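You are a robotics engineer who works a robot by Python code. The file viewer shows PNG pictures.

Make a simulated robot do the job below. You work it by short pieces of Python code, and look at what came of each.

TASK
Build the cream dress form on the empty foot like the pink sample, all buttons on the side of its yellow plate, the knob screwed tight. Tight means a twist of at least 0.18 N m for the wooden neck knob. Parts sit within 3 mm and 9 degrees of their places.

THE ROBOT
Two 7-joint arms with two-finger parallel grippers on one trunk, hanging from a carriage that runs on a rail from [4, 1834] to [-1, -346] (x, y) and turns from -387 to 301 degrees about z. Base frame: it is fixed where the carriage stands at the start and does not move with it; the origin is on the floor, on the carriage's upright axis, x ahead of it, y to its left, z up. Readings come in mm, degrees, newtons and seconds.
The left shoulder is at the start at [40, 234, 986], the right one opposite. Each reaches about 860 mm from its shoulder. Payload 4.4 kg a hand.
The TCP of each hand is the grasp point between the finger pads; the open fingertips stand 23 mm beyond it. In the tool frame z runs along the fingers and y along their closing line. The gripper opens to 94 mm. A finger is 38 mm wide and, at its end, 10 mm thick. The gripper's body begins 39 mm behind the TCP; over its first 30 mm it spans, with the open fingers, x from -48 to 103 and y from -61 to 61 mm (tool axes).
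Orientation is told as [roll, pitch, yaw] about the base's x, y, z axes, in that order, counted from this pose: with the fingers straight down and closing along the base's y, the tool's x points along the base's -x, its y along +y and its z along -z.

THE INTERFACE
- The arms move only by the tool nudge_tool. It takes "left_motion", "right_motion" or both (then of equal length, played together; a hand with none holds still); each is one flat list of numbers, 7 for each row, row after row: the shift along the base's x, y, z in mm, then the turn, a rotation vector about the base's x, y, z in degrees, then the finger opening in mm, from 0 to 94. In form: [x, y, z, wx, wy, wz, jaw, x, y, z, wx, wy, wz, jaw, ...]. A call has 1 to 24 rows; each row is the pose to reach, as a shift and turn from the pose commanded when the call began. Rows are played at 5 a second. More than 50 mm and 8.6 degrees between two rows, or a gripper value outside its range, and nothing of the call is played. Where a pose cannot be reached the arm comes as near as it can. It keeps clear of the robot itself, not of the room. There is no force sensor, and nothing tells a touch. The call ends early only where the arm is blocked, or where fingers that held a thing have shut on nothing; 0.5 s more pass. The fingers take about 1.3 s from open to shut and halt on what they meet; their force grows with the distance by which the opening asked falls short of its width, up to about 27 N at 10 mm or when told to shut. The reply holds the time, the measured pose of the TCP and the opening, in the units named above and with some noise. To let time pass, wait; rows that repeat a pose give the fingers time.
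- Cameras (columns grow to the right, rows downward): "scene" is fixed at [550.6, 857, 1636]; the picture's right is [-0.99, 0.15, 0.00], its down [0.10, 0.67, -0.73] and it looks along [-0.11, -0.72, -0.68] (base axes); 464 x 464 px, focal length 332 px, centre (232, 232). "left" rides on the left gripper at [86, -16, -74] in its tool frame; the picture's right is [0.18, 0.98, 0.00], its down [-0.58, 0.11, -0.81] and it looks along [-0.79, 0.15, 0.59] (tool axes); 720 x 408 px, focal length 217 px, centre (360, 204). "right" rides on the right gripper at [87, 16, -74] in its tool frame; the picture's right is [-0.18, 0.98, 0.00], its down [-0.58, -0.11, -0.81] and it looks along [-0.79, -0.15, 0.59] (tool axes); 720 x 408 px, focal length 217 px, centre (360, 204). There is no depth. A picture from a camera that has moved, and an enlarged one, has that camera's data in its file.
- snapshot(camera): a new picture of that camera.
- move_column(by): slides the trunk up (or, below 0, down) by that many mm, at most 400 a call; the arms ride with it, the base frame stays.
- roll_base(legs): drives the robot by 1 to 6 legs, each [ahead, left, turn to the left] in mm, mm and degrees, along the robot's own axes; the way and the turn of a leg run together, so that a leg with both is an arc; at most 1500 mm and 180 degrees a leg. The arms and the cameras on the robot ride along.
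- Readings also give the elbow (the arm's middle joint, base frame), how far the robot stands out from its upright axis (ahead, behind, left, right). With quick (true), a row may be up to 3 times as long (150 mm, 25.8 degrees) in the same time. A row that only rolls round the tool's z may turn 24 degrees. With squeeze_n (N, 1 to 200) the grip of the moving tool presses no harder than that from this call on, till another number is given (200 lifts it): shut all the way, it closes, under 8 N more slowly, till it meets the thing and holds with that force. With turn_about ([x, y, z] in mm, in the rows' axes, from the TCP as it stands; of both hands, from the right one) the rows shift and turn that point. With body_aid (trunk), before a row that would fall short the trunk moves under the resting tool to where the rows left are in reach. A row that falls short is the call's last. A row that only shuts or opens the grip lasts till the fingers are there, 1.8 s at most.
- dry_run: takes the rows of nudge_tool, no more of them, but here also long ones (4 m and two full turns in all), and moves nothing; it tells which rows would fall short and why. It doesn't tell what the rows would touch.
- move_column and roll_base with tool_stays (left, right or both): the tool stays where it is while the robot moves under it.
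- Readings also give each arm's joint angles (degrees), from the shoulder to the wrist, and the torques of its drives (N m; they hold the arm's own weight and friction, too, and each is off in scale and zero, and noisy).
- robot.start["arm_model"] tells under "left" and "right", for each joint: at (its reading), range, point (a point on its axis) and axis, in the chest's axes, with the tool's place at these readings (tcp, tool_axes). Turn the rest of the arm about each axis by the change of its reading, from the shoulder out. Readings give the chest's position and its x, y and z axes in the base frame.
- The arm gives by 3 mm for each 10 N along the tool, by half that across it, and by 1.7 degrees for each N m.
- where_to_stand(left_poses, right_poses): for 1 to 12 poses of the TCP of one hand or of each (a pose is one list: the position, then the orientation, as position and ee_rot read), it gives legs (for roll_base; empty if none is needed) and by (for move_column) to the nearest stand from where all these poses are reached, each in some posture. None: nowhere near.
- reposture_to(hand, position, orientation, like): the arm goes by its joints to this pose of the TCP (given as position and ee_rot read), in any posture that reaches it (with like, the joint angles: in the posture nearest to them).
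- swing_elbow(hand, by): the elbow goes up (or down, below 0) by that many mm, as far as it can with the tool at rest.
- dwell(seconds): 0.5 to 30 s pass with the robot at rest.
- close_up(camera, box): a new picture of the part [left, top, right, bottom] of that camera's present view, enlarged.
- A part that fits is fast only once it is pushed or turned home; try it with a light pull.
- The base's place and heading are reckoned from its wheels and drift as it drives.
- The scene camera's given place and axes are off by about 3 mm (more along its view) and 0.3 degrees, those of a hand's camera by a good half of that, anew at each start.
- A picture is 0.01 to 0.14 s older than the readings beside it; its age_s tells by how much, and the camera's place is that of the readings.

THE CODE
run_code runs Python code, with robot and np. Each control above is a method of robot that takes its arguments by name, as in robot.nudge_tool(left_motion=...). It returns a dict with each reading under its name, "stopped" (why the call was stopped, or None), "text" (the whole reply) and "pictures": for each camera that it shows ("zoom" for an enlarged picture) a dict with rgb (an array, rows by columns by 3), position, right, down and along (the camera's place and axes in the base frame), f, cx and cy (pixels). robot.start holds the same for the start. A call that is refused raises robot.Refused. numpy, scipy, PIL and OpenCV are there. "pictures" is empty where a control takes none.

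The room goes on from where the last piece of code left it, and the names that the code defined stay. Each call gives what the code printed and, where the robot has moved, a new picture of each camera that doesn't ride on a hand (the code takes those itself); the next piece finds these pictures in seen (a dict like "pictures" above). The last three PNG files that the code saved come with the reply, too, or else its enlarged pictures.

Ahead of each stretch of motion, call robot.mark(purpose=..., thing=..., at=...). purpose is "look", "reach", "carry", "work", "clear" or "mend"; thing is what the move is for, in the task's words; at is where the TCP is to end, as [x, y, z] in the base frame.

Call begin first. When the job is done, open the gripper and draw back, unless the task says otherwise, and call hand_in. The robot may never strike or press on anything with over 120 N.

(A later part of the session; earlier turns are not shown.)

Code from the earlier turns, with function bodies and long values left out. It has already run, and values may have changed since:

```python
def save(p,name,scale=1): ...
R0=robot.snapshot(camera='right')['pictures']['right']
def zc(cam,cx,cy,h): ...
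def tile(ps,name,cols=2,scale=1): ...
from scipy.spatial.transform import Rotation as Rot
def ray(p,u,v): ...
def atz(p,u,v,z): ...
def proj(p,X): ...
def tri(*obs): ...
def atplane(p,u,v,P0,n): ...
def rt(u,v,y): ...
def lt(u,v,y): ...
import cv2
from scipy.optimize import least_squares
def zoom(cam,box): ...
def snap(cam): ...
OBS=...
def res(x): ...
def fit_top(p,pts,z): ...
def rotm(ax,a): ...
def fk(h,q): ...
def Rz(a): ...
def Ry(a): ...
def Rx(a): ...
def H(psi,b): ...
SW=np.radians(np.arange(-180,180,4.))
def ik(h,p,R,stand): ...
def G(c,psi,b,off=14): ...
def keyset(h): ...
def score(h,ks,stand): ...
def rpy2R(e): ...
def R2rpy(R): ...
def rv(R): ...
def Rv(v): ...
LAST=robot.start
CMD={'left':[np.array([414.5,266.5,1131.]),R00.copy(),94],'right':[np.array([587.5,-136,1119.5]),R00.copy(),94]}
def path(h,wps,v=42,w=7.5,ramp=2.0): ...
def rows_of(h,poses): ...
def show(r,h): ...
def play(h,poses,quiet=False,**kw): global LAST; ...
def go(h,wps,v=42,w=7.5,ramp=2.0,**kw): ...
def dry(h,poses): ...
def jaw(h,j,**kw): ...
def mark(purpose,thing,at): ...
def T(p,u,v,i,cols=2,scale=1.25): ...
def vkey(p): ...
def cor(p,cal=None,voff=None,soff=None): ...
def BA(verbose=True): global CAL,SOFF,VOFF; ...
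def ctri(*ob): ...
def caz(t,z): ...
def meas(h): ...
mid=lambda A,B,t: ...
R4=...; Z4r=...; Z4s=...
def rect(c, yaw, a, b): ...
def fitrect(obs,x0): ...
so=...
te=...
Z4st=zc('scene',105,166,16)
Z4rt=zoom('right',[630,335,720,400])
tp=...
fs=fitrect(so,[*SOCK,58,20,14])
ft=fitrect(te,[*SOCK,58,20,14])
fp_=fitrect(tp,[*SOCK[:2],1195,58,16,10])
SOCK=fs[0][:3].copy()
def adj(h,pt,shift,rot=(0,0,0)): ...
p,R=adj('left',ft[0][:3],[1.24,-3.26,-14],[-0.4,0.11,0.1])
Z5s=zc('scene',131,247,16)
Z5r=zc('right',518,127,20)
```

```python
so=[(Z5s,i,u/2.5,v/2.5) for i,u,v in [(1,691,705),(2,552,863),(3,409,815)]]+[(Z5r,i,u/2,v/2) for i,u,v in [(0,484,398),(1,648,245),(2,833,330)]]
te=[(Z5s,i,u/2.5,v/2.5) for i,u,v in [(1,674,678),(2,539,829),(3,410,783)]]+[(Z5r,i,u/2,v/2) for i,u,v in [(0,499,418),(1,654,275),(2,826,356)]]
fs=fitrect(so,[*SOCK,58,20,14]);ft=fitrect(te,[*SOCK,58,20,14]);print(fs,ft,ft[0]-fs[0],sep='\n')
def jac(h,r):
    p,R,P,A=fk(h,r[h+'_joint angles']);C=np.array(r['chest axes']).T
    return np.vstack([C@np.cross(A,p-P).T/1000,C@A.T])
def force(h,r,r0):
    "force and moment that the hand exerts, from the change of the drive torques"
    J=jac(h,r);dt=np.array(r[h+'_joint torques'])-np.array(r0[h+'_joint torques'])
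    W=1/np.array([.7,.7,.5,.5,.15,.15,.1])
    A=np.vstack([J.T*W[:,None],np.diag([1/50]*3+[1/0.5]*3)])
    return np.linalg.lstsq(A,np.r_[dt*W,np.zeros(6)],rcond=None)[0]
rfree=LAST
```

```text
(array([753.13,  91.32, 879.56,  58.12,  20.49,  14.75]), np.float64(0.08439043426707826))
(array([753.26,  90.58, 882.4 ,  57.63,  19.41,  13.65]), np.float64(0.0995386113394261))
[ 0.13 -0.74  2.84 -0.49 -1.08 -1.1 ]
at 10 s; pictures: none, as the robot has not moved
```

```python
p,R=adj('left',ft[0][:3],[-0.1,0.65,0],[0,0,0.25])
r=play('left',[(p+[0,0,-z],R,0) for z in (0.7,2,4,7,10)])
print(force('left',r,rfree))
Z6s=zc('scene',131,247,16);Z6r=zc('right',518,127,20)
save(Z6s,'b.png',1.5);save(Z6r,'c.png',1)
```

```text
t 11.3 stopped None left [750.4, 93.8, 1023.4] [-106.6, -89.7, 75.0] grip 15.6 | err [ 0.81  0.79 -1.91] [ 0.11 -0.03 -0.05]
   q [87.8, 31.1, -80.4, 80.5, 20.6, -19.1, 65.1] tau [23.7, 0.06, 10.78, 0.75, -0.51, 0.62, 0.02] elbow [378.9, 400.3, 980.4] chest [0.4, 0.4, 988.0]
[ 1.48 -0.41  0.1  -0.4  -0.49  0.28]
at 11 s; pictures: scene, b.png, c.png
```

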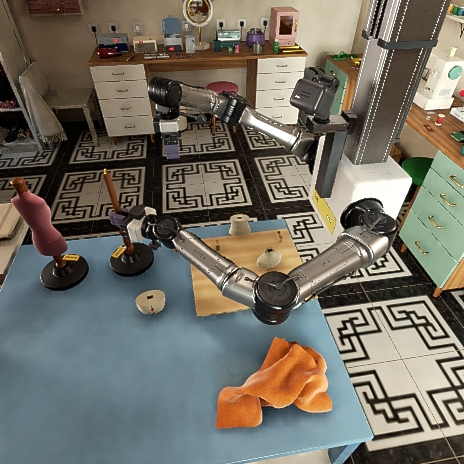

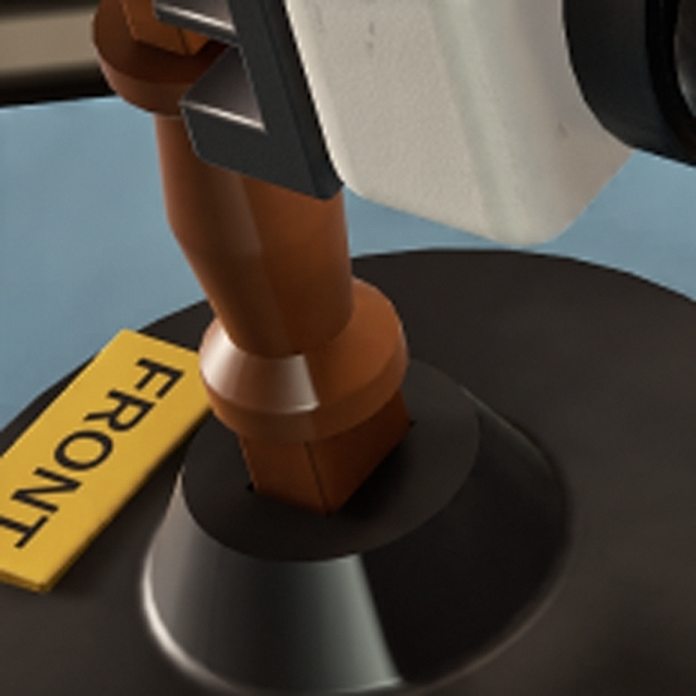

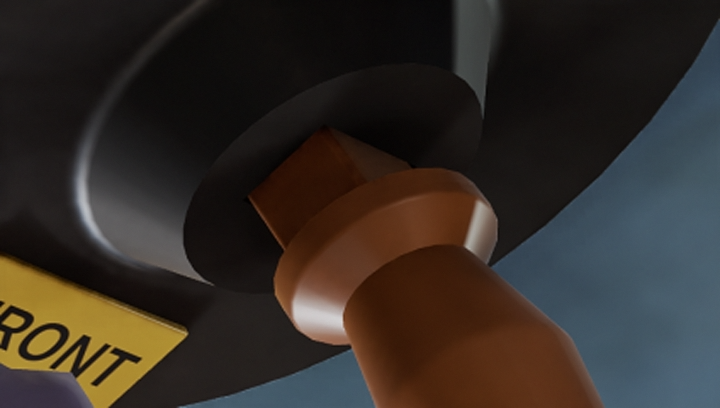

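```python
p,R,_=CMD['left']
mark('work','pole',p-[0,0,17])
r=play('left',[(p+[0,0,-z],R,0) for z in (3,7,11,14,16.5,18)])
print(force('left',r,rfree))
Z6s=zc('scene',131,247,16);Z6r=zc('right',518,127,20);Zsam=zc('scene',61,264,16)
tile([Z6s,Zsam],'b.png',2,1.5);L6=snap('left');tile([Z6r,L6],'c.png',2,1)
```

```text
t 13.0 stopped None left [749.2, 93.6, 1006.3] [-120.1, -89.8, 88.4] grip 15.6 | err [-0.39  0.59 -1.01] [ 0.2  -0.1  -0.15]
   q [85.0, 31.0, -78.6, 80.7, 18.1, -18.9, 65.1] tau [22.86, 0.78, 10.07, 1.27, -0.38, 0.34, -0.01] elbow [374.8, 403.4, 964.9] chest [0.5, 0.4, 988.0]
[-2.91  1.24 -1.2  -0.28 -0.32  0.5 ]
at 13 s; pictures: scene, b.png, c.png
```

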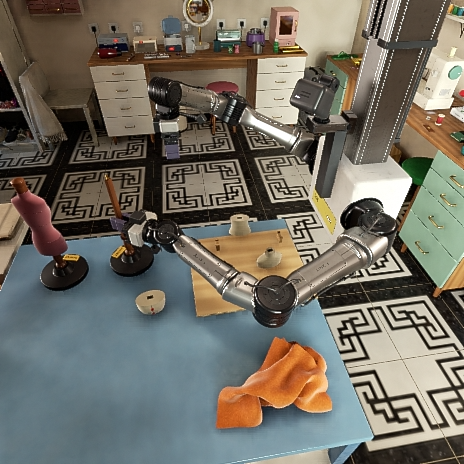

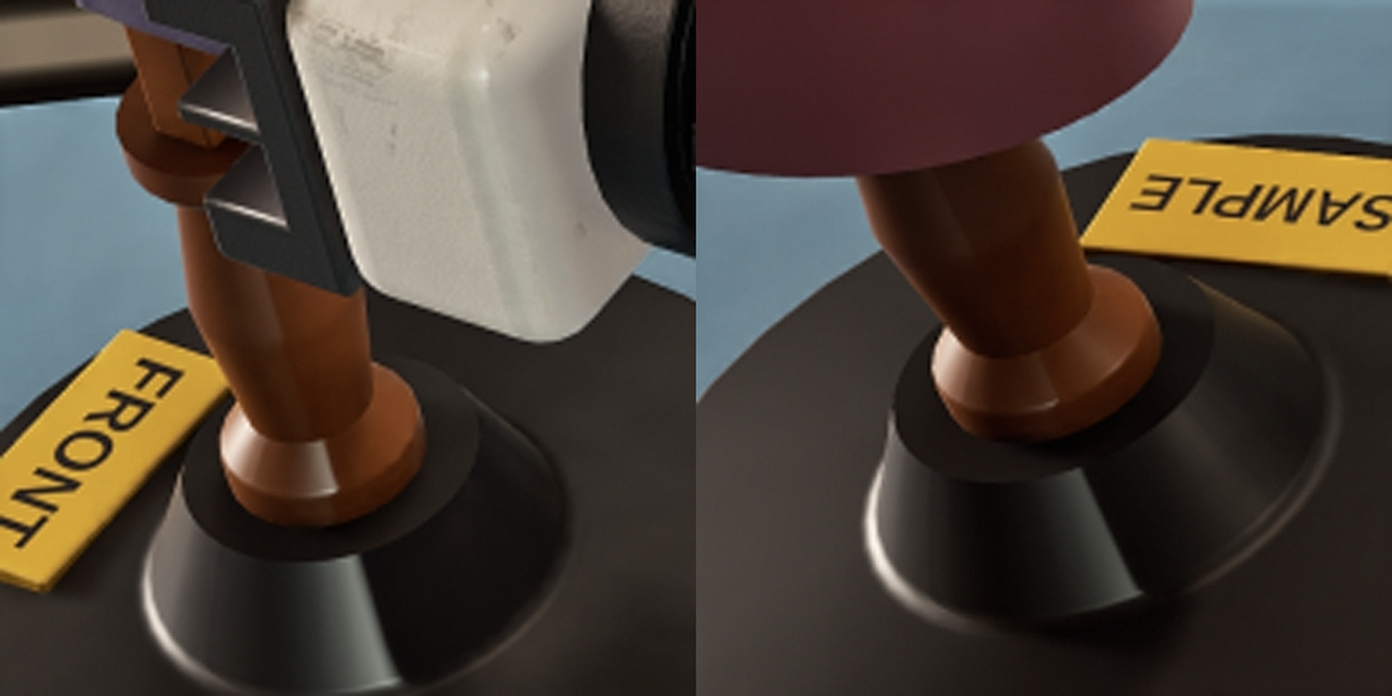

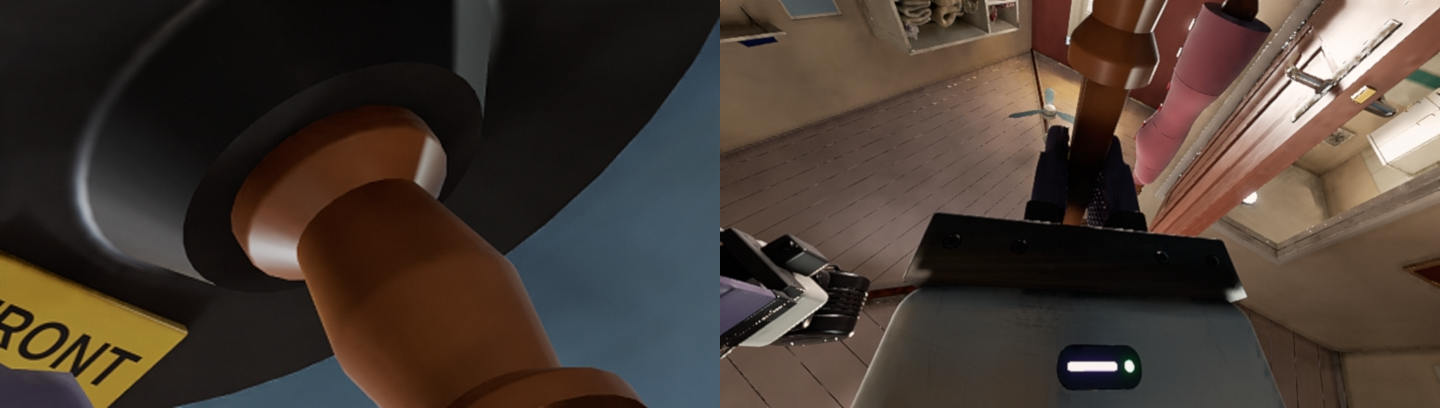

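```python
def shift_of(a,b,box):
    "sub-pixel shift of the patch box (x0,y0,x1,y1) from picture a to picture b"
    A=cv2.cvtColor(a['rgb'],cv2.COLOR_RGB2GRAY).astype(np.float32);B=cv2.cvtColor(b['rgb'],cv2.COLOR_RGB2GRAY).astype(np.float32)
    x0,y0,x1,y1=box;m=cv2.matchTemplate(B,A[y0:y1,x0:x1],cv2.TM_CCOEFF_NORMED);y,x=np.unravel_index(m.argmax(),m.shape)
    f=lambda l,c,r:(l-r)/(2*(l-2*c+r))
    try: return np.array([x-x0+f(*m[y,x-1:x+2]),y-y0+f(*m[y-1:y+2,x]),m.max()])
    except Exception: return np.array([x-x0,y-y0,m.max()])
def camtcp(p):
    h=p['cam'];R=np.stack([p['right'],p['down'],p['along']],1)@MNT[h][1].T
    return p['position']-R@MNT[h][0],Rot.from_matrix(R).as_matrix()
def _m(s):
    al=np.array([-0.7936,0.150*s,0.5897]);al/=np.linalg.norm(al);ri=np.array([0.150*s,0.7936,0]);ri/=np.linalg.norm(ri);return np.stack([ri,np.cross(al,ri),al],1)
MNT={'left':(np.array([86.4,-16.3,-74]),_m(1)),'right':(np.array([86.6,16.3,-74]),_m(-1))}
print(R0['along'],R0['right'],camtcp(L6)[0])
p,R,_=CMD['left']
r=play('left',[(p+[0,0,-z],R,0) for z in (1.5,3,4)])
print(force('left',r,rfree))
Z7s=zc('scene',131,247,16);L7=snap('left');print(camtcp(L7)[0])
print('collar',shift_of(Z6s,Z7s,(150,270,280,335)),'plate',shift_of(Z6s,Z7s,(10,240,120,370)),'hand',shift_of(Z6s,Z7s,(150,30,260,150)),'in hand',shift_of(L6,L7,(352,20,436,85)))
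tile([Z7s,Zsam],'b.png',2,1.5)
```

```text
[ 0.79 -0.15 -0.59] [0.18 0.98 0.  ] [ 748.97   94.25 1006.59]
t 13.7 stopped None left [749.3, 93.6, 1006.3] [-117.8, -89.8, 86.3] grip 15.6 | err [-0.29  0.59  2.99] [ 0.2  -0.09  0.05]
   q [84.9, 31.0, -78.5, 80.8, 18.1, -18.9, 65.0] tau [17.75, 1.4, 5.98, 0.21, -0.06, -0.1, -0.15] elbow [374.8, 403.4, 964.9] chest [1.0, 0.5, 988.1]
[-1.05  1.9  -8.88 -0.14 -0.33  0.17]
[ 748.98   94.21 1006.47]
collar [1.67 0.08 1.  ] plate [0.   0.01 1.  ] hand [ 2.19 -0.06  1.  ] in hand [-0.03 -0.01  1.  ]
at 14 s; pictures: scene, b.png
```

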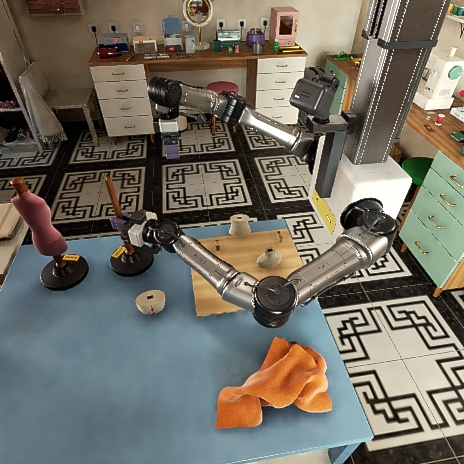

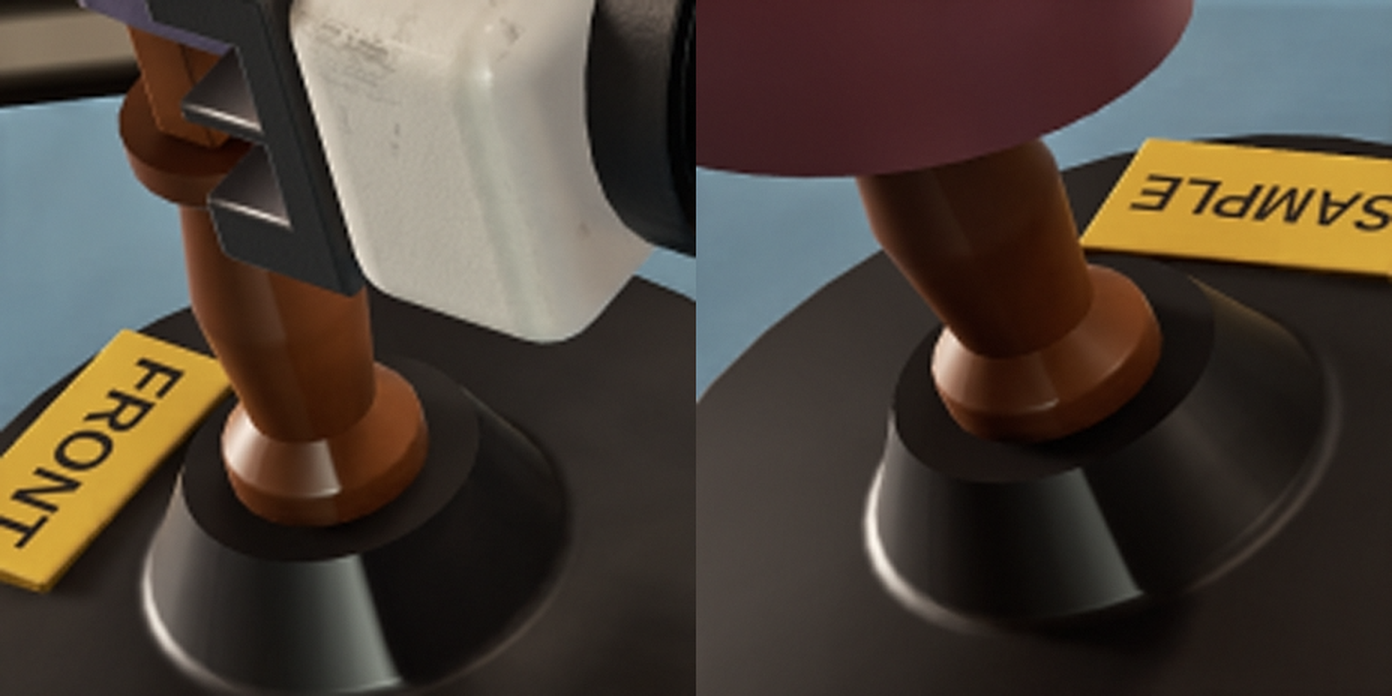

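```python
def circ(c,r,n=60):
    a=np.linspace(0,2*np.pi,n);return np.array(c)+r*np.stack([np.cos(a),np.sin(a),0*a],1)
def over(p,curves,scale=2,gamma=1.0,cols=((0,255,0),(255,0,255),(0,255,255),(255,255,0))):
    im=cv2.resize(p['rgb'],None,fx=scale,fy=scale,interpolation=cv2.INTER_CUBIC)
    im=np.ascontiguousarray((255*(im/255.)**gamma).astype(np.uint8));q=cor(p)
    for i,c in enumerate(curves):
        uv=((proj(q,c)*scale-0.5)*16).round().astype(np.int32)
        cv2.polylines(im,[uv],False,cols[i%len(cols)],1,cv2.LINE_AA,4)
    return im
def fitcirc(ts,z):
    P=np.array([caz(t,z)[:2] for t in ts]);s=least_squares(lambda x:np.linalg.norm(P-x[:2],axis=1)-x[2],[*P.mean(0),15]);return s.x
a=fitcirc([T(Z7s,u,v,0,2,1.5) for u,v in [(184,470),(200,515),(250,551),(310,562),(380,547),(440,509),(479,440),(452,380)]],879.6)
b=fitcirc([T(Zsam,u,v,1,2,1.5) for u,v in [(892,410),(915,452),(1000,483),(1080,468),(1160,418),(1214,335),(1195,280)]],879.6)
a2=fitcirc([T(Z7s,u,v,0,2,1.5) for u,v in [(233,496),(265,519),(312,527),(365,515),(405,488),(427,450)]],879.6)
b2=fitcirc([T(Zsam,u,v,1,2,1.5) for u,v in [(950,417),(980,438),(1022,443),(1080,429),(1130,395),(1160,345)]],879.6)
print(a,a2,b,b2)
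tile([over(Z7s,[circ([*a[:2],879.6],a[2]),circ([*a[:2],879.6],13.5)],2,.6),over(Zsam,[circ([*b[:2],879.6],b[2]),circ([*b[:2],879.6],13.5)],2,.6)],'a.png')
```

```text
[752.67  91.4   20.66] [753.5   91.17  14.21] [954.93 113.65  20.95] [955.33 113.52  14.12]
at 14 s; pictures: a.png
```

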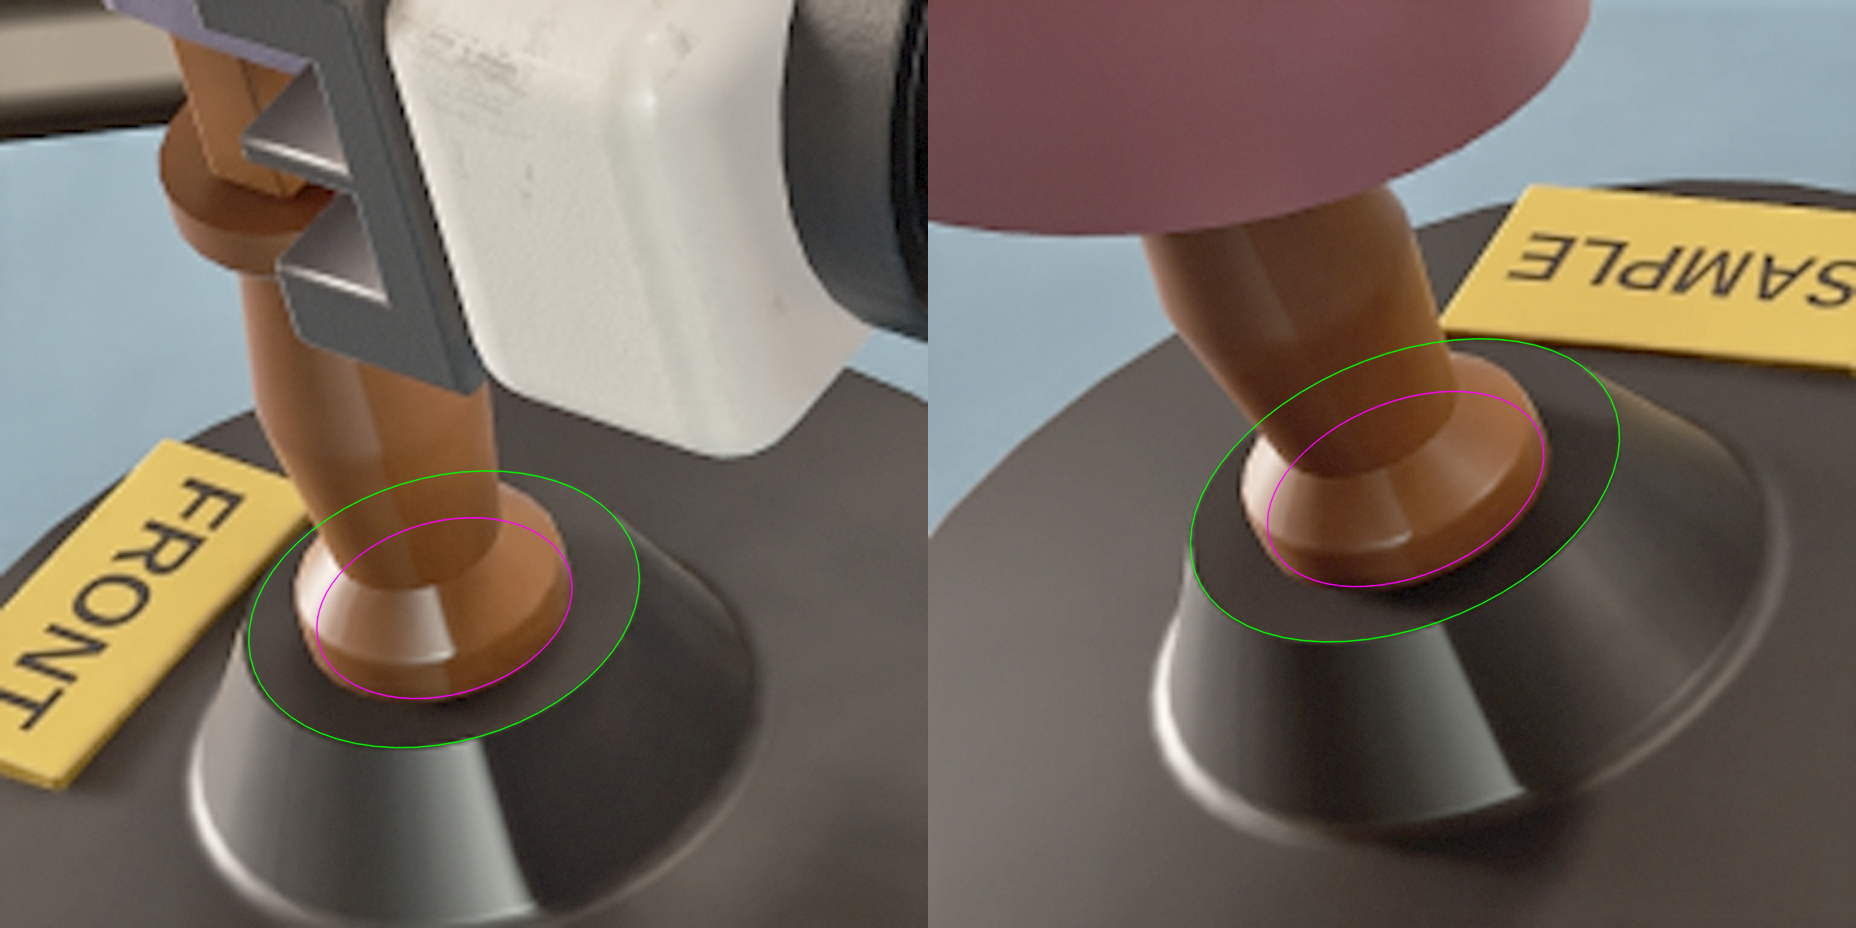

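```python
p,R,_=CMD['left'];pseat=p+[0,0,3.5]
r=play('left',[(p+[0,0,-z],R,0) for z in (2.5,5)])
print(force('left',r,rfree))
Z8s=zc('scene',131,247,16);L8=snap('left');print(camtcp(L8)[0])
print('collar',shift_of(Z7s,Z8s,(150,270,280,335)),'plate',shift_of(Z7s,Z8s,(10,240,120,370)),'in hand',shift_of(L7,L8,(352,20,436,85)))
r=play('left',[(pseat+[0,0,z],R,0) for z in (-4,0,2.5)])
print(force('left',r,rfree))
Z9s=zc('scene',131,247,16);L9=snap('left');print(camtcp(L9)[0])
print('collar',shift_of(Z7s,Z9s,(150,270,280,335)),'plate',shift_of(Z7s,Z9s,(10,240,120,370)),'in hand',shift_of(L7,L9,(352,20,436,85)))
tile([Z8s,Z9s],'b.png',2,1.5)
```

```text
t 14.3 stopped None left [749.3, 93.5, 1006.2] [-146.7, -89.7, 115.0] grip 15.6 | err [-0.29  0.49  7.89] [ 0.13 -0.24 -0.15]
   q [84.6, 31.1, -78.2, 81.0, 17.9, -18.9, 65.0] tau [11.69, 1.04, 1.44, -0.36, 0.24, -0.79, -0.13] elbow [377.5, 400.9, 962.3] chest [1.1, 0.2, 987.3]
[  0.05   0.75 -17.79  -0.17  -0.41   0.34]
[ 749.94   94.67 1006.12]
collar [-0.06  0.11  1.  ] plate [-0.01  0.01  1.  ] in hand [0.03 0.22 0.99]
t 15.3 stopped None left [749.4, 93.5, 1008.9] [-105.9, -89.7, 74.3] grip 15.6 | err [-0.19  0.49 -0.41] [ 0.11 -0.03 -0.05]
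   q [85.1, 30.9, -78.5, 80.5, 18.7, -18.9, 64.7] tau [24.25, 1.03, 10.29, 1.17, -0.36, 0.55, -0.14] elbow [373.7, 399.1, 967.4] chest [-0.3, -1.0, 987.5]
[-2.39  1.76  0.3  -0.07 -0.18  0.2 ]
[ 749.52   93.2  1008.87]
collar [-0.29 -5.65  1.  ] plate [-0.02 -0.01  1.  ] in hand [-0.11  0.68  0.99]
at 15 s; pictures: scene, b.png
```

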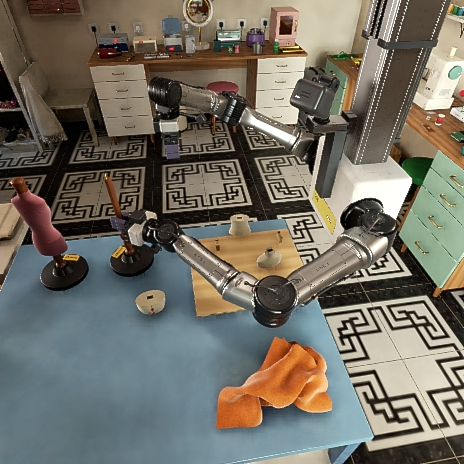

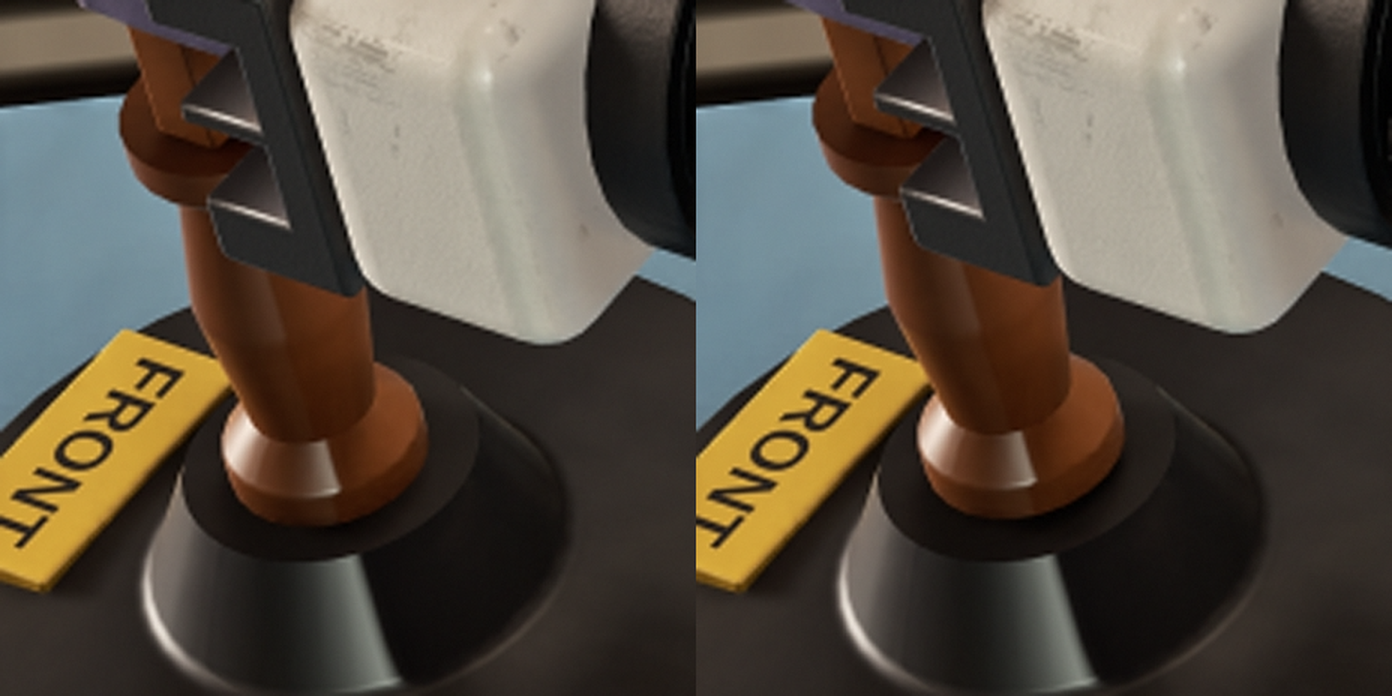

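```python
mark('work','pole',pseat+[0,0,29])
r=go('left',[(pseat+[0,0,29],None,0)],v=10,ramp=1)
Z5s=zc('scene',131,247,16);Z5r=zc('right',518,127,20)
save(Z5s,'b.png',2.5);save(Z5r,'c.png',2)
```

```text
t 16.5 stopped None left [748.8, 92.7, 1035.7] [-105.3, -89.6, 73.7] grip 15.6 | err [-0.79 -0.31 -0.11] [ 0.02  0.   -0.05]
   q [89.2, 31.0, -80.7, 80.2, 23.1, -19.3, 63.7] tau [23.27, 0.21, 9.62, 0.76, -0.25, 0.48, -0.2] elbow [375.1, 400.8, 988.4] chest [-0.3, -1.0, 987.6]
at 17 s; pictures: scene, b.png, c.png
```

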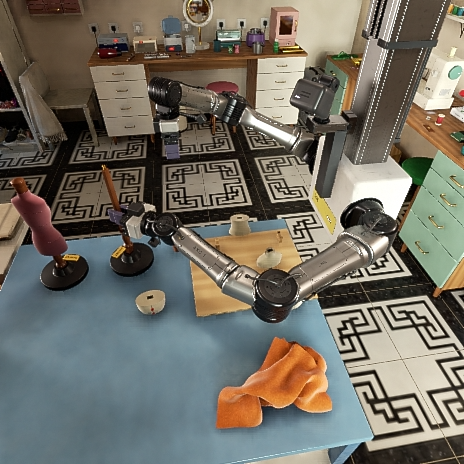

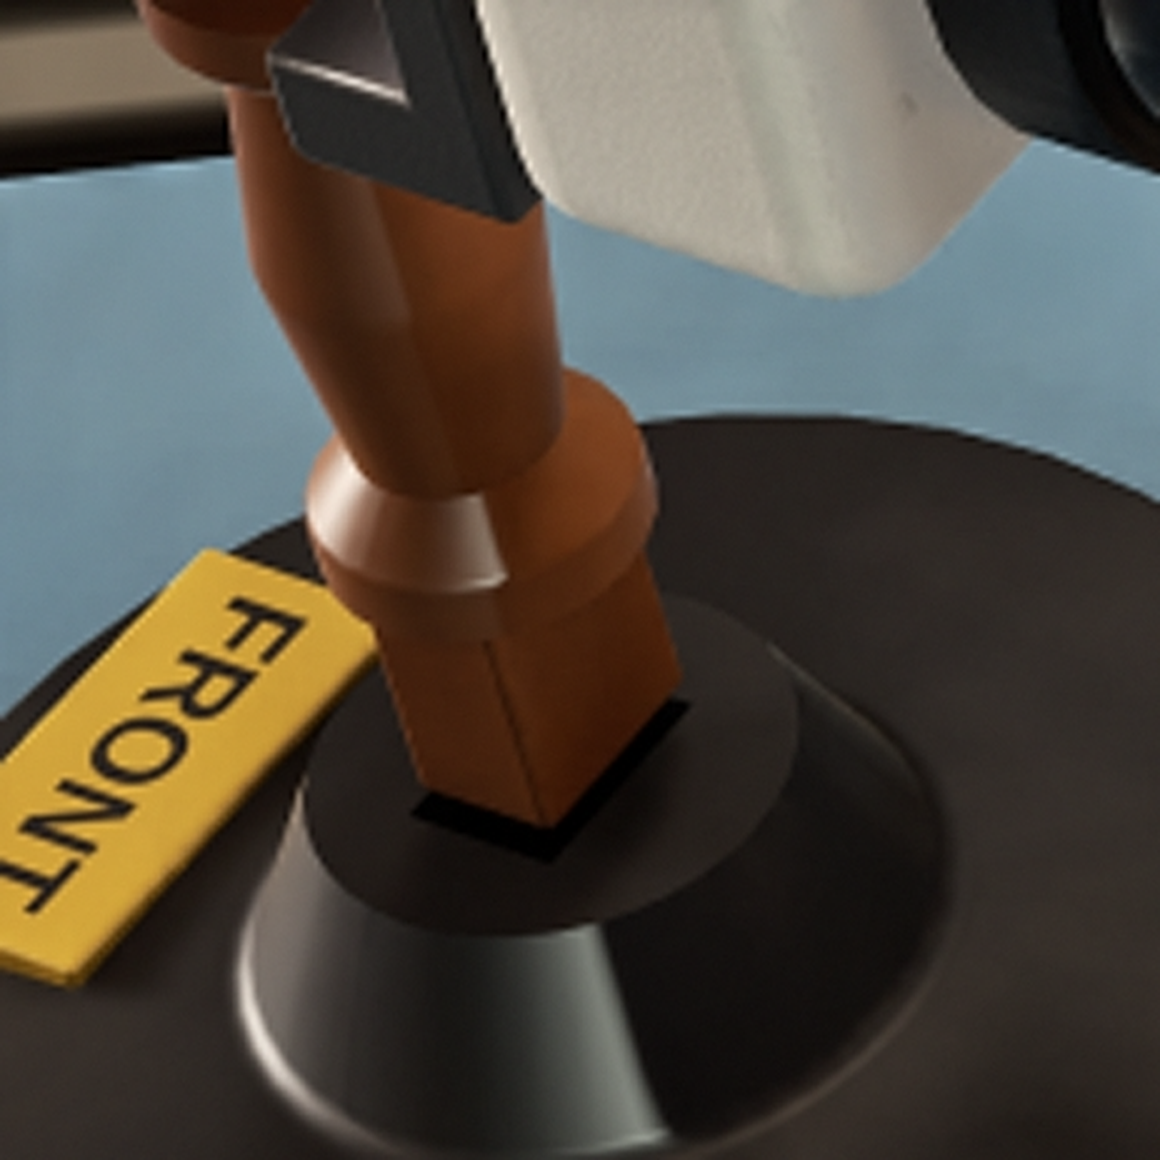

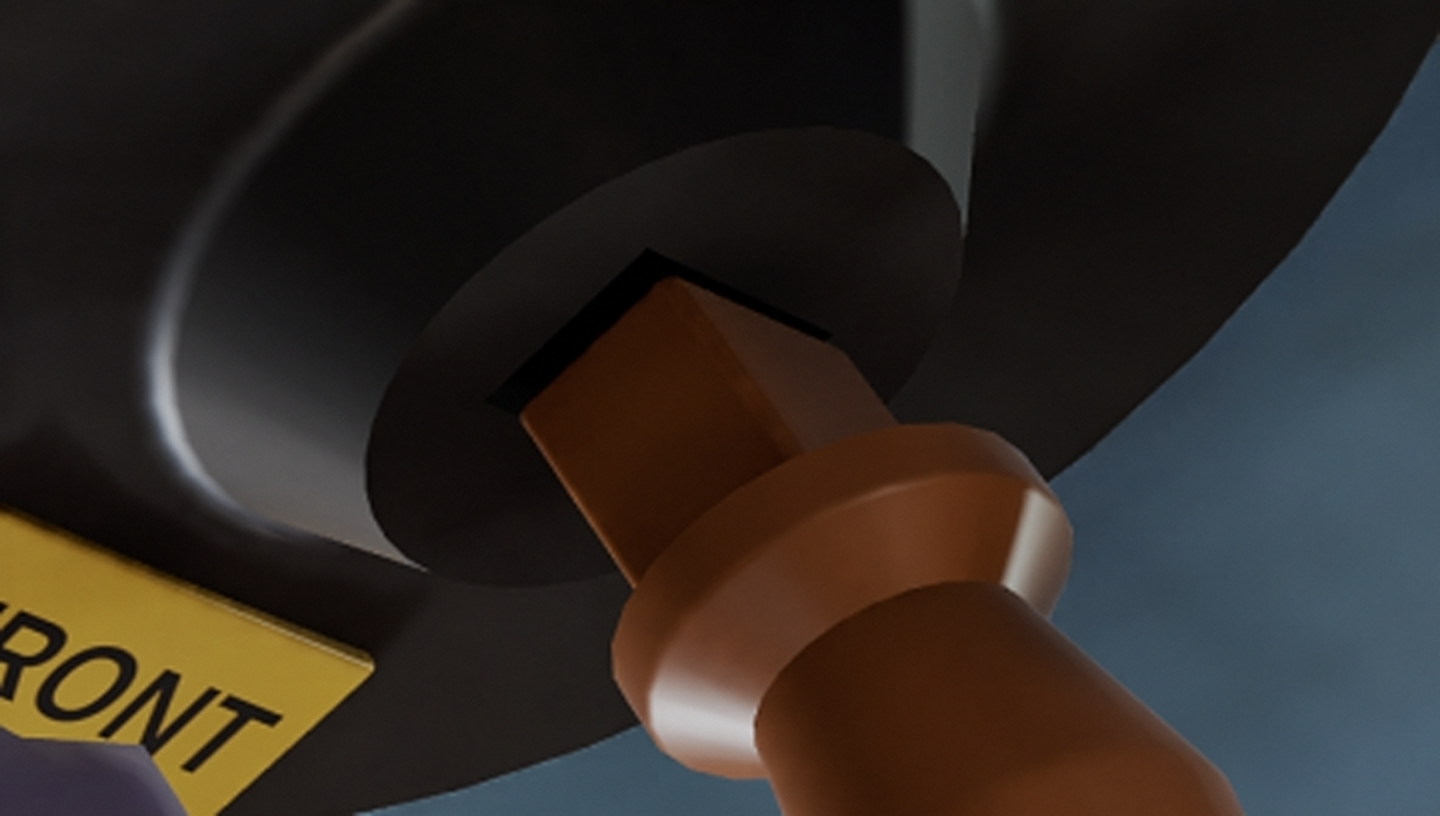

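```python
so=[(Z5s,i,u/2.5,v/2.5) for i,u,v in [(1,691,705),(2,552,863),(3,409,815)]]+[(Z5r,i,u/2,v/2) for i,u,v in [(0,485,401),(1,649,248),(2,834,333)]]
te=[(Z5s,i,u/2.5,v/2.5) for i,u,v in [(1,684,679),(2,548,829),(3,419,783)]]+[(Z5r,i,u/2,v/2) for i,u,v in [(0,517,416),(1,673,272),(2,845,353)]]
fs=fitrect(so,[*SOCK,58,20,14]);ft=fitrect(te,[*SOCK,58,20,14]);d=ft[0]-fs[0];print(d)
p,R,_=CMD['left'];p=p-[d[0],d[1],0]
mark('work','pole',pseat)
r=play('left',[(p+[0,0,-z],R,0) for z in (0.7,2,4,7,11)])
f=force('left',r,rfree);print(f)
if f[2]>-4:
    r=play('left',[(p+[0,0,-z],R,0) for z in (16,22,27,31,35,39,43)])
    print(force('left',r,rfree))
    Z8s=zc('scene',131,247,16);L8=snap('left');print(camtcp(L8)[0])
    print('collar',shift_of(Z7s,Z8s,(150,270,280,335)),'plate',shift_of(Z7s,Z8s,(10,240,120,370)),'in hand',shift_of(L7,L8,(352,20,436,85)))
    r=play('left',[(p+[0,0,-z],R,0) for z in (36,30,27)])
    print(force('left',r,rfree))
    Z9s=zc('scene',131,247,16);L9=snap('left');print(camtcp(L9)[0])
    print('collar',shift_of(Z7s,Z9s,(150,270,280,335)),'plate',shift_of(Z7s,Z9s,(10,240,120,370)),'in hand',shift_of(L7,L9,(352,20,436,85)))
    tile([Z8s,Z9s],'b.png',2,1.5)
```

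```text
[-0.75  0.01  3.47 -0.47 -1.15 -1.05]
t 17.9 stopped None left [748.8, 93.1, 1024.5] [-124.8, -89.8, 93.2] grip 15.6 | err [-1.53  0.1  -0.31] [ 0.2  -0.12 -0.05]
   q [88.2, 31.1, -80.9, 80.3, 20.1, -18.9, 65.9] tau [24.21, 0.71, 9.88, 0.51, -0.28, 0.63, -0.05] elbow [377.6, 401.2, 981.3] chest [-0.4, 0.8, 987.2]
[ 1.29  0.78  0.01 -0.17 -0.18 -0.04]
t 19.5 stopped None left [751.0, 93.5, 1005.2] [-171.7, -89.1, 140.0] grip 16.0 | err [ 0.67  0.5  12.39] [-0.18 -0.8  -0.15]
   q [83.9, 31.0, -77.5, 80.8, 16.2, -18.5, 65.9] tau [8.06, 0.54, -1.26, -1.25, 0.51, -1.22, -0.07] elbow [377.9, 401.7, 960.2] chest [1.0, -0.1, 987.2]
[  3.2   -0.82 -22.93  -0.19  -0.34   0.39]
[ 751.71   93.28 1004.37]
collar [-1.18  0.87  1.  ] plate [-0.02  0.02  1.  ] in hand [-0.83  5.9   0.9 ]
t 20.5 stopped None left [751.4, 93.8, 1007.4] [-157.4, -89.4, 125.7] grip 15.2 | err [ 1.07  0.8  -1.41] [-0.09 -0.46 -0.15]
   q [84.9, 30.8, -78.3, 80.3, 17.6, -18.6, 65.5] tau [23.56, 1.22, 9.84, 1.48, -0.27, 0.26, -0.07] elbow [378.7, 400.0, 962.7] chest [-0.0, -0.0, 987.4]
[-4.7   2.13 -0.62 -0.08 -0.06  0.5 ]
[ 751.06   93.42 1008.07]
collar [-1.14 -8.78  0.99] plate [-0.03 -0.    1.  ] in hand [-0.69  6.26  0.91]
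at 20 s; pictures: scene, b.png
```

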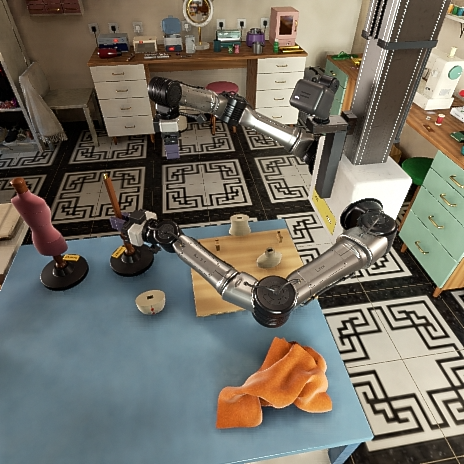

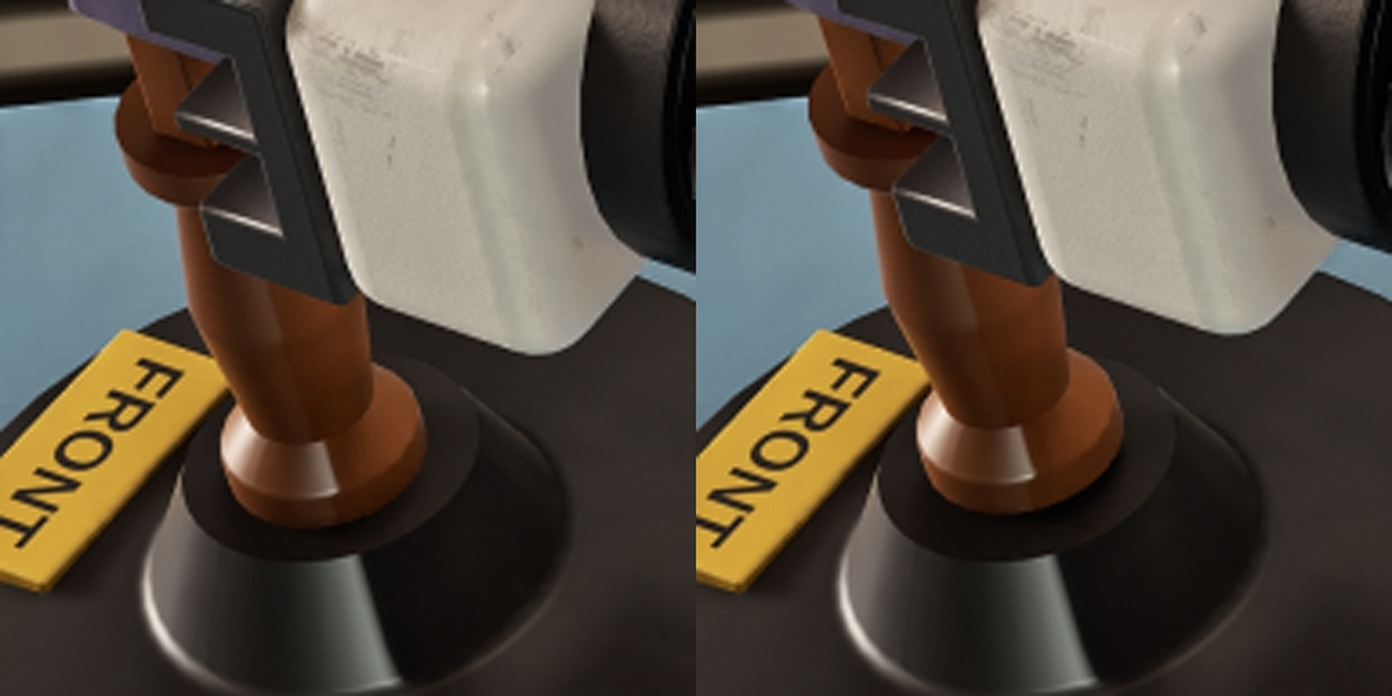

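```python
p,R,_=CMD['left']
mark('carry','pole',p-[0,0,5])
r=play('left',[(p+[0,0,-z],R,0) for z in (2.5,5)])
print(force('left',r,rfree))
PARK=(np.array([540,450,1090.]),H(121,180))
mark('clear','pole',PARK[0])
r=jaw('left',50)
Z10s=zc('scene',131,247,16);print('collar',shift_of(Z7s,Z10s,(150,270,280,335)))
F=np.array([753,91.4,0])
def keyset2():
    K={};f=lambda z:F+[0,0,z]
    K['hip']=[G([270,310,950],24,25),G([297,322,870],24,25),G(f(1210),58,25),G(f(975),58,25),G(f(985)-[32,51,0],58,25)]
    K['waist']=[G([350,12,920],-6,25),G([388,8,868],-6,25),G(f(1210),58,25),G(f(1025),58,25)]
    K['bustL']=[G([686,280,880],99,52),G(f(1225),-32,52),G(f(1090),-32,52)]
    K['sh']=[G([323,174,895],14,70),G(f(1235),58,70),G(f(1150),58,70)]
    K['knob']=[G([610,70,865],30,90),G(f(1185),30,90)]
    return K
K=keyset2();res_=[]
for th in range(15,81,5):
    for yc in range(-200,301,25):
        for zc_ in (1220,1250,1280,1310,1340):
            sc_=np.array([np.zeros(2)+score('right',v,(yc,th,zc_)) for v in K.values()])
            res_.append((*sc_.min(0),sc_.max(1).min(),yc,th,zc_))
res_=np.array(res_)
for th in range(15,81,5):
    r_=res_[res_[:,4]==th];print(r_[np.argmax(r_[:,0])],r_[np.argmax(r_[:,1])],r_[np.argmax(r_[:,2])])
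```

```text
t 21.1 stopped None left [752.4, 93.0, 1005.5] [-151.6, -89.3, 120.0] grip 15.2 | err [ 2.07 -0.    1.69] [-0.21 -0.46 -0.05]
   q [84.5, 30.8, -78.0, 80.4, 17.3, -18.5, 65.5] tau [21.44, 1.52, 7.22, 0.24, -0.05, 0.11, -0.18] elbow [373.6, 400.3, 959.0] chest [0.3, -0.0, 987.7]
[-0.38  1.98 -4.43  0.09  0.02  0.03]
t 22.0 stopped None left [751.3, 92.8, 1002.7] [-102.9, -89.4, 71.0] grip 50.4 | err [ 0.97 -0.2  -1.11] [-0.17  0.08 -0.35]
   q [84.6, 30.9, -78.4, 80.5, 17.8, -18.7, 65.5] tau [23.94, 0.78, 9.46, 0.77, -0.24, 0.46, -0.15] elbow [374.5, 400.4, 961.3] chest [-0.4, 0.2, 987.6]
collar [ 1.13 -0.48  0.99]
[  11.09    1.23   11.09  275.     15.   1340.  ] [   9.1    9.1    9.1  225.    15.  1310. ] [  11.09    1.23   11.09  275.     15.   1340.  ]
[  13.06    8.92   13.06  200.     20.   1340.  ] [  10.17   10.17   10.17  150.     20.   1310.  ] [  13.06    8.92   13.06  200.     20.   1340.  ]
[  13.66    9.91   13.66  175.     25.   1340.  ] [  13.37   12.73   13.37  150.     25.   1340.  ] [  13.66    9.91   13.66  175.     25.   1340.  ]
[  14.6    14.27   14.6   125.     30.   1340.  ] [  13.45   15.92   15.92  100.     30.   1340.  ] [  13.45   15.92   15.92  100.     30.   1340.  ]
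[  15.56   16.34   16.34   75.     35.   1340.  ] [  15.56   16.34   16.34   75.     35.   1340.  ] [  15.56   16.34   16.34   75.     35.   1340.  ]
[  16.87   16.87   16.87   50.     40.   1340.  ] [  16.3    18.75   18.75   25.     40.   1340.  ] [  16.3    18.75   18.75   25.     40.   1340.  ]
[  18.88   19.44   19.44    0.     45.   1340.  ] [  18.88   19.44   19.44    0.     45.   1340.  ] [  18.88   19.44   19.44    0.     45.   1340.  ]
[  20.14   20.14   20.14  -25.     50.   1340.  ] [  20.14   20.14   20.14  -25.     50.   1340.  ] [  20.14   20.14   20.14  -25.     50.   1340.  ]
[  20.53   20.53   20.53  -50.     55.   1340.  ] [  20.53   20.53   20.53  -50.     55.   1340.  ] [  20.53   20.53   20.53  -50.     55.   1340.  ]
[  19.53   19.53   19.53 -100.     60.   1340.  ] [  19.53   19.53   19.53 -100.     60.   1340.  ] [  19.53   19.53   19.53 -100.     60.   1340.  ]
[  18.95   20.11   20.11 -125.     65.   1340.  ] [  16.53   20.54   20.54 -100.     65.   1340.  ] [  16.53   20.54   20.54 -100.     65.   1340.  ]
[  19.81   20.34   20.34 -100.     70.   1340.  ] [  19.2    20.82   20.82 -125.     70.   1340.  ] [  19.2    20.82   20.82 -125.     70.   1340.  ]
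[  20.79   20.79   20.79 -125.     75.   1340.  ] [  20.79   20.79   20.79 -125.     75.   1340.  ] [  20.79   20.79   20.79 -125.     75.   1340.  ]
[  19.07   19.07   19.07 -125.     80.   1340.  ] [  19.07   19.07   19.07 -125.     80.   1340.  ] [  19.07   19.07   19.07 -125.     80.   1340.  ]
at 22 s; pictures: scene, 099_zoom.png
```

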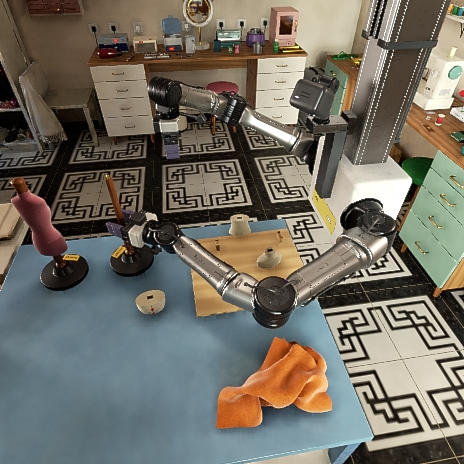

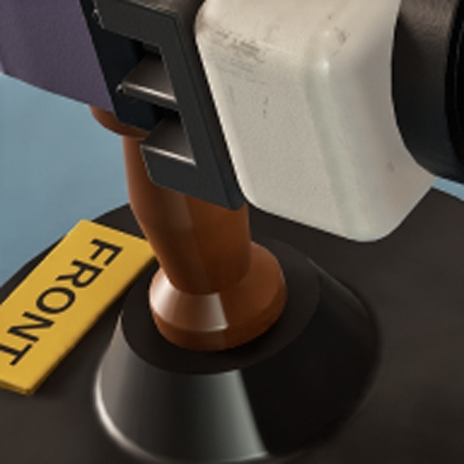

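```python
def report(h,p,R,stand,nm=''):
    r=ik(h,p,R,stand)
    if r is None: print(nm,'out');return
    q,E,m=r;n=len(SW)
    for b in (0,1):
        s=slice(b*n,b*n+n);i=np.argmax(m[s]);ok=m[s]>2
        print(nm,b,q[s][i].round(0),E[s][i].round(0),round(m[s][i]),'swivel',np.degrees(SW[ok][[0,-1]]).round(0) if ok.any() else None,ok.sum()*4)
ST=(75,35,1330)
for k,v in K.items():
    for p,R in v: report('right',p,R,ST,k)
report('right',CMD['right'][0],CMD['right'][1],(0,0,986),'now')
report('left',*PARK,ST,'park');report('left',*PARK,(0,0,987),'park0');report('left',*PARK,(0,0,1330),'park1')
print(robot.where_to_stand(right_poses=[[*map(float,p),*map(float,R2rpy(R))] for k in ('hip','waist','bustL') for p,R in K[k]])['text'])
```

```text
hip 0 [  -6.   -2.  -57.  109.  -64.  -77. -117.] [128. -75. 957.] 21 swivel [-120.   44.] 72
hip 1 [ -6.  -2. -57. 109. 116.  77.  63.] [128. -75. 957.] 21 swivel [-120.   44.] 72
hip 0 [ 17.   8. -80.  95. -47. -90. -90.] [275. -44. 973.] 25 swivel [-112.   40.] 124
hip 1 [ 17.   8. -80.  95. 133.  90.  90.] [275. -44. 973.] 25 swivel [-112.   40.] 84
hip 0 [ 37.  16.  26.  98.  44. -89. 146.] [ 428.  -51. 1063.] 26 swivel [-48. 152.] 204
hip 1 [  92.   74. -100.   98.  -95.   17.    5.] [ 478. -306. 1329.] 46 swivel [-112.  152.] 224
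hip 0 [  61.   62.  -95.   80. -110.   -8.   10.] [ 493. -253. 1229.] 52 swivel [-136.  136.] 276
hip 1 [ 46.  61. -72.  80. -24.   3. -85.] [ 474. -263. 1193.] 62 swivel [-104.  136.] 196
hip 0 [  52.   71.  -86.   90. -110.   -7.    6.] [ 463. -307. 1239.] 54 swivel [-132.  136.] 268
hip 1 [ 30.  68. -57.  90. -44.   4. -68.] [ 441. -316. 1199.] 54 swivel [-104.  136.] 200
waist 0 [ -18.   34.  -51.  129.  -59. -100.  -87.] [ 211. -297. 1017.] 15 swivel [-32.  56.] 92
waist 1 [-18.  34. -51. 129. 121. 100.  93.] [ 211. -297. 1017.] 15 swivel [-32.  56.] 92
waist 0 [-20.  31. -42. 119. -57. -87. -84.] [ 193. -293. 1012.] 25 swivel [-60.  44.] 108
waist 1 [-20.  31. -42. 119. 123.  87.  96.] [ 193. -293. 1012.] 25 swivel [-60.  44.] 108
waist 0 [ 37.  16.  26.  98.  44. -89. 146.] [ 428.  -51. 1063.] 26 swivel [-48. 152.] 204
waist 1 [  92.   74. -100.   98.  -95.   17.    5.] [ 478. -306. 1329.] 46 swivel [-112.  152.] 224
waist 0 [  64.   66.  -92.   86. -108.   -1.    8.] [ 488. -272. 1249.] 55 swivel [-132.  140.] 276
waist 1 [ 57.  66. -83.  86. -74.   2. -29.] [ 482. -276. 1236.] 58 swivel [-100.  140.] 196
bustL 0 [  66.   27. -101.   43.  135.  -40.  104.] [ 508.  -31. 1184.] 25 swivel [-120.  140.] 264
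bustL 1 [  72.   25. -119.   43.  -24.   36.  -84.] [ 513.  -16. 1206.] 25 swivel [-144.  140.] 244
bustL 0 [ 111.   46. -117.   87.   68.  -90.  -73.] [ 529. -146. 1416.] 25 swivel [-128.  136.] 116
bustL 1 [ 111.   46. -117.   87. -112.   90.  107.] [ 529. -146. 1416.] 25 swivel [-128.  140.] 120
bustL 0 [  94.   46. -114.   85.   58.  -83.  -66.] [ 541. -135. 1338.] 32 swivel [-132.  136.] 192
bustL 1 [  94.   46. -114.   85. -122.   83.  114.] [ 541. -135. 1338.] 32 swivel [-132.  140.] 160
sh 0 [  71.   23. -125.  125.   35.  -83.  -40.] [ 509.   -7. 1200.] 19 swivel [-124.   32.] 160
sh 1 [  71.   23. -125.  125. -145.   83.  140.] [ 509.   -7. 1200.] 19 swivel [-124.   32.] 100
sh 0 [ 122.   -7.  130.   81. -109.  -63.   95.] [ 423.  112. 1513.] 16 swivel [-36. 152.] 104
sh 1 [ 107.   58. -105.   81.  -80.   71.   -1.] [ 518. -216. 1390.] 42 swivel [-120.  152.] 188
sh 0 [113.  -8. 129.  82. -99. -60.  88.] [ 441.  129. 1459.] 15 swivel [-40. 148.] 132
sh 1 [ 90.  59. -93.  82. -90.  68.  -0.] [ 522. -219. 1329.] 47 swivel [-124.  148.] 216
knob 0 [  68.   51. -106.   87.   76.  -57. -134.] [ 517. -183. 1226.] 38 swivel [-136.  136.] 184
knob 1 [  60.   52.  -94.   87. -108.   62.   44.] [ 505. -195. 1201.] 53 swivel [-136.  136.] 168
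knob 0 [  92.   49.  -88.   68.   90.  -94. -156.] [ 538. -154. 1341.] 16 swivel [-128.  148.] 172
knob 1 [ 105.   48. -111.   68.  -77.   84.   23.] [ 534. -150. 1388.] 31 swivel [-128.  148.] 172
now 0 [ 134.   15. -124.   63.  136.  -95.   36.] [ 315. -309. 1231.] 20 swivel [-148.  -92.] 60
now 1 [ 134.   15. -124.   63.  -44.   95. -144.] [ 315. -309. 1231.] 20 swivel [-148.  -92.] 60
park 0 [ 51.   1. -23.  41. 109. -80. -90.] [ 156.  464. 1119.] 23 swivel [-144.  140.] 180
park 1 [ 51.   1. -23.  41. -71.  80.  90.] [ 156.  464. 1119.] 23 swivel [-144.  140.] 212
park0 0 [ 143.   18.  139.   86.  -87. -106. -126.] [ 271.  372. 1250.] 8 swivel [-176.   72.] 24
park0 1 [ 88.  78. -70.  86. -15.  54. 112.] [144. 595. 993.] 58 swivel [-176.   96.] 48
park1 0 [ 16.  41.   7.  74. 124. -75. -82.] [ 148.  482. 1069.] 40 swivel [-20. 136.] 128
park1 1 [ 35.  67. -52.  74.  -2.  59.  67.] [ 151.  571. 1204.] 56 swivel [-20. 136.] 160
legs: [[0.0, 0.0, 60.0]]
by: 300.0
at 22 s; pictures: scene
```

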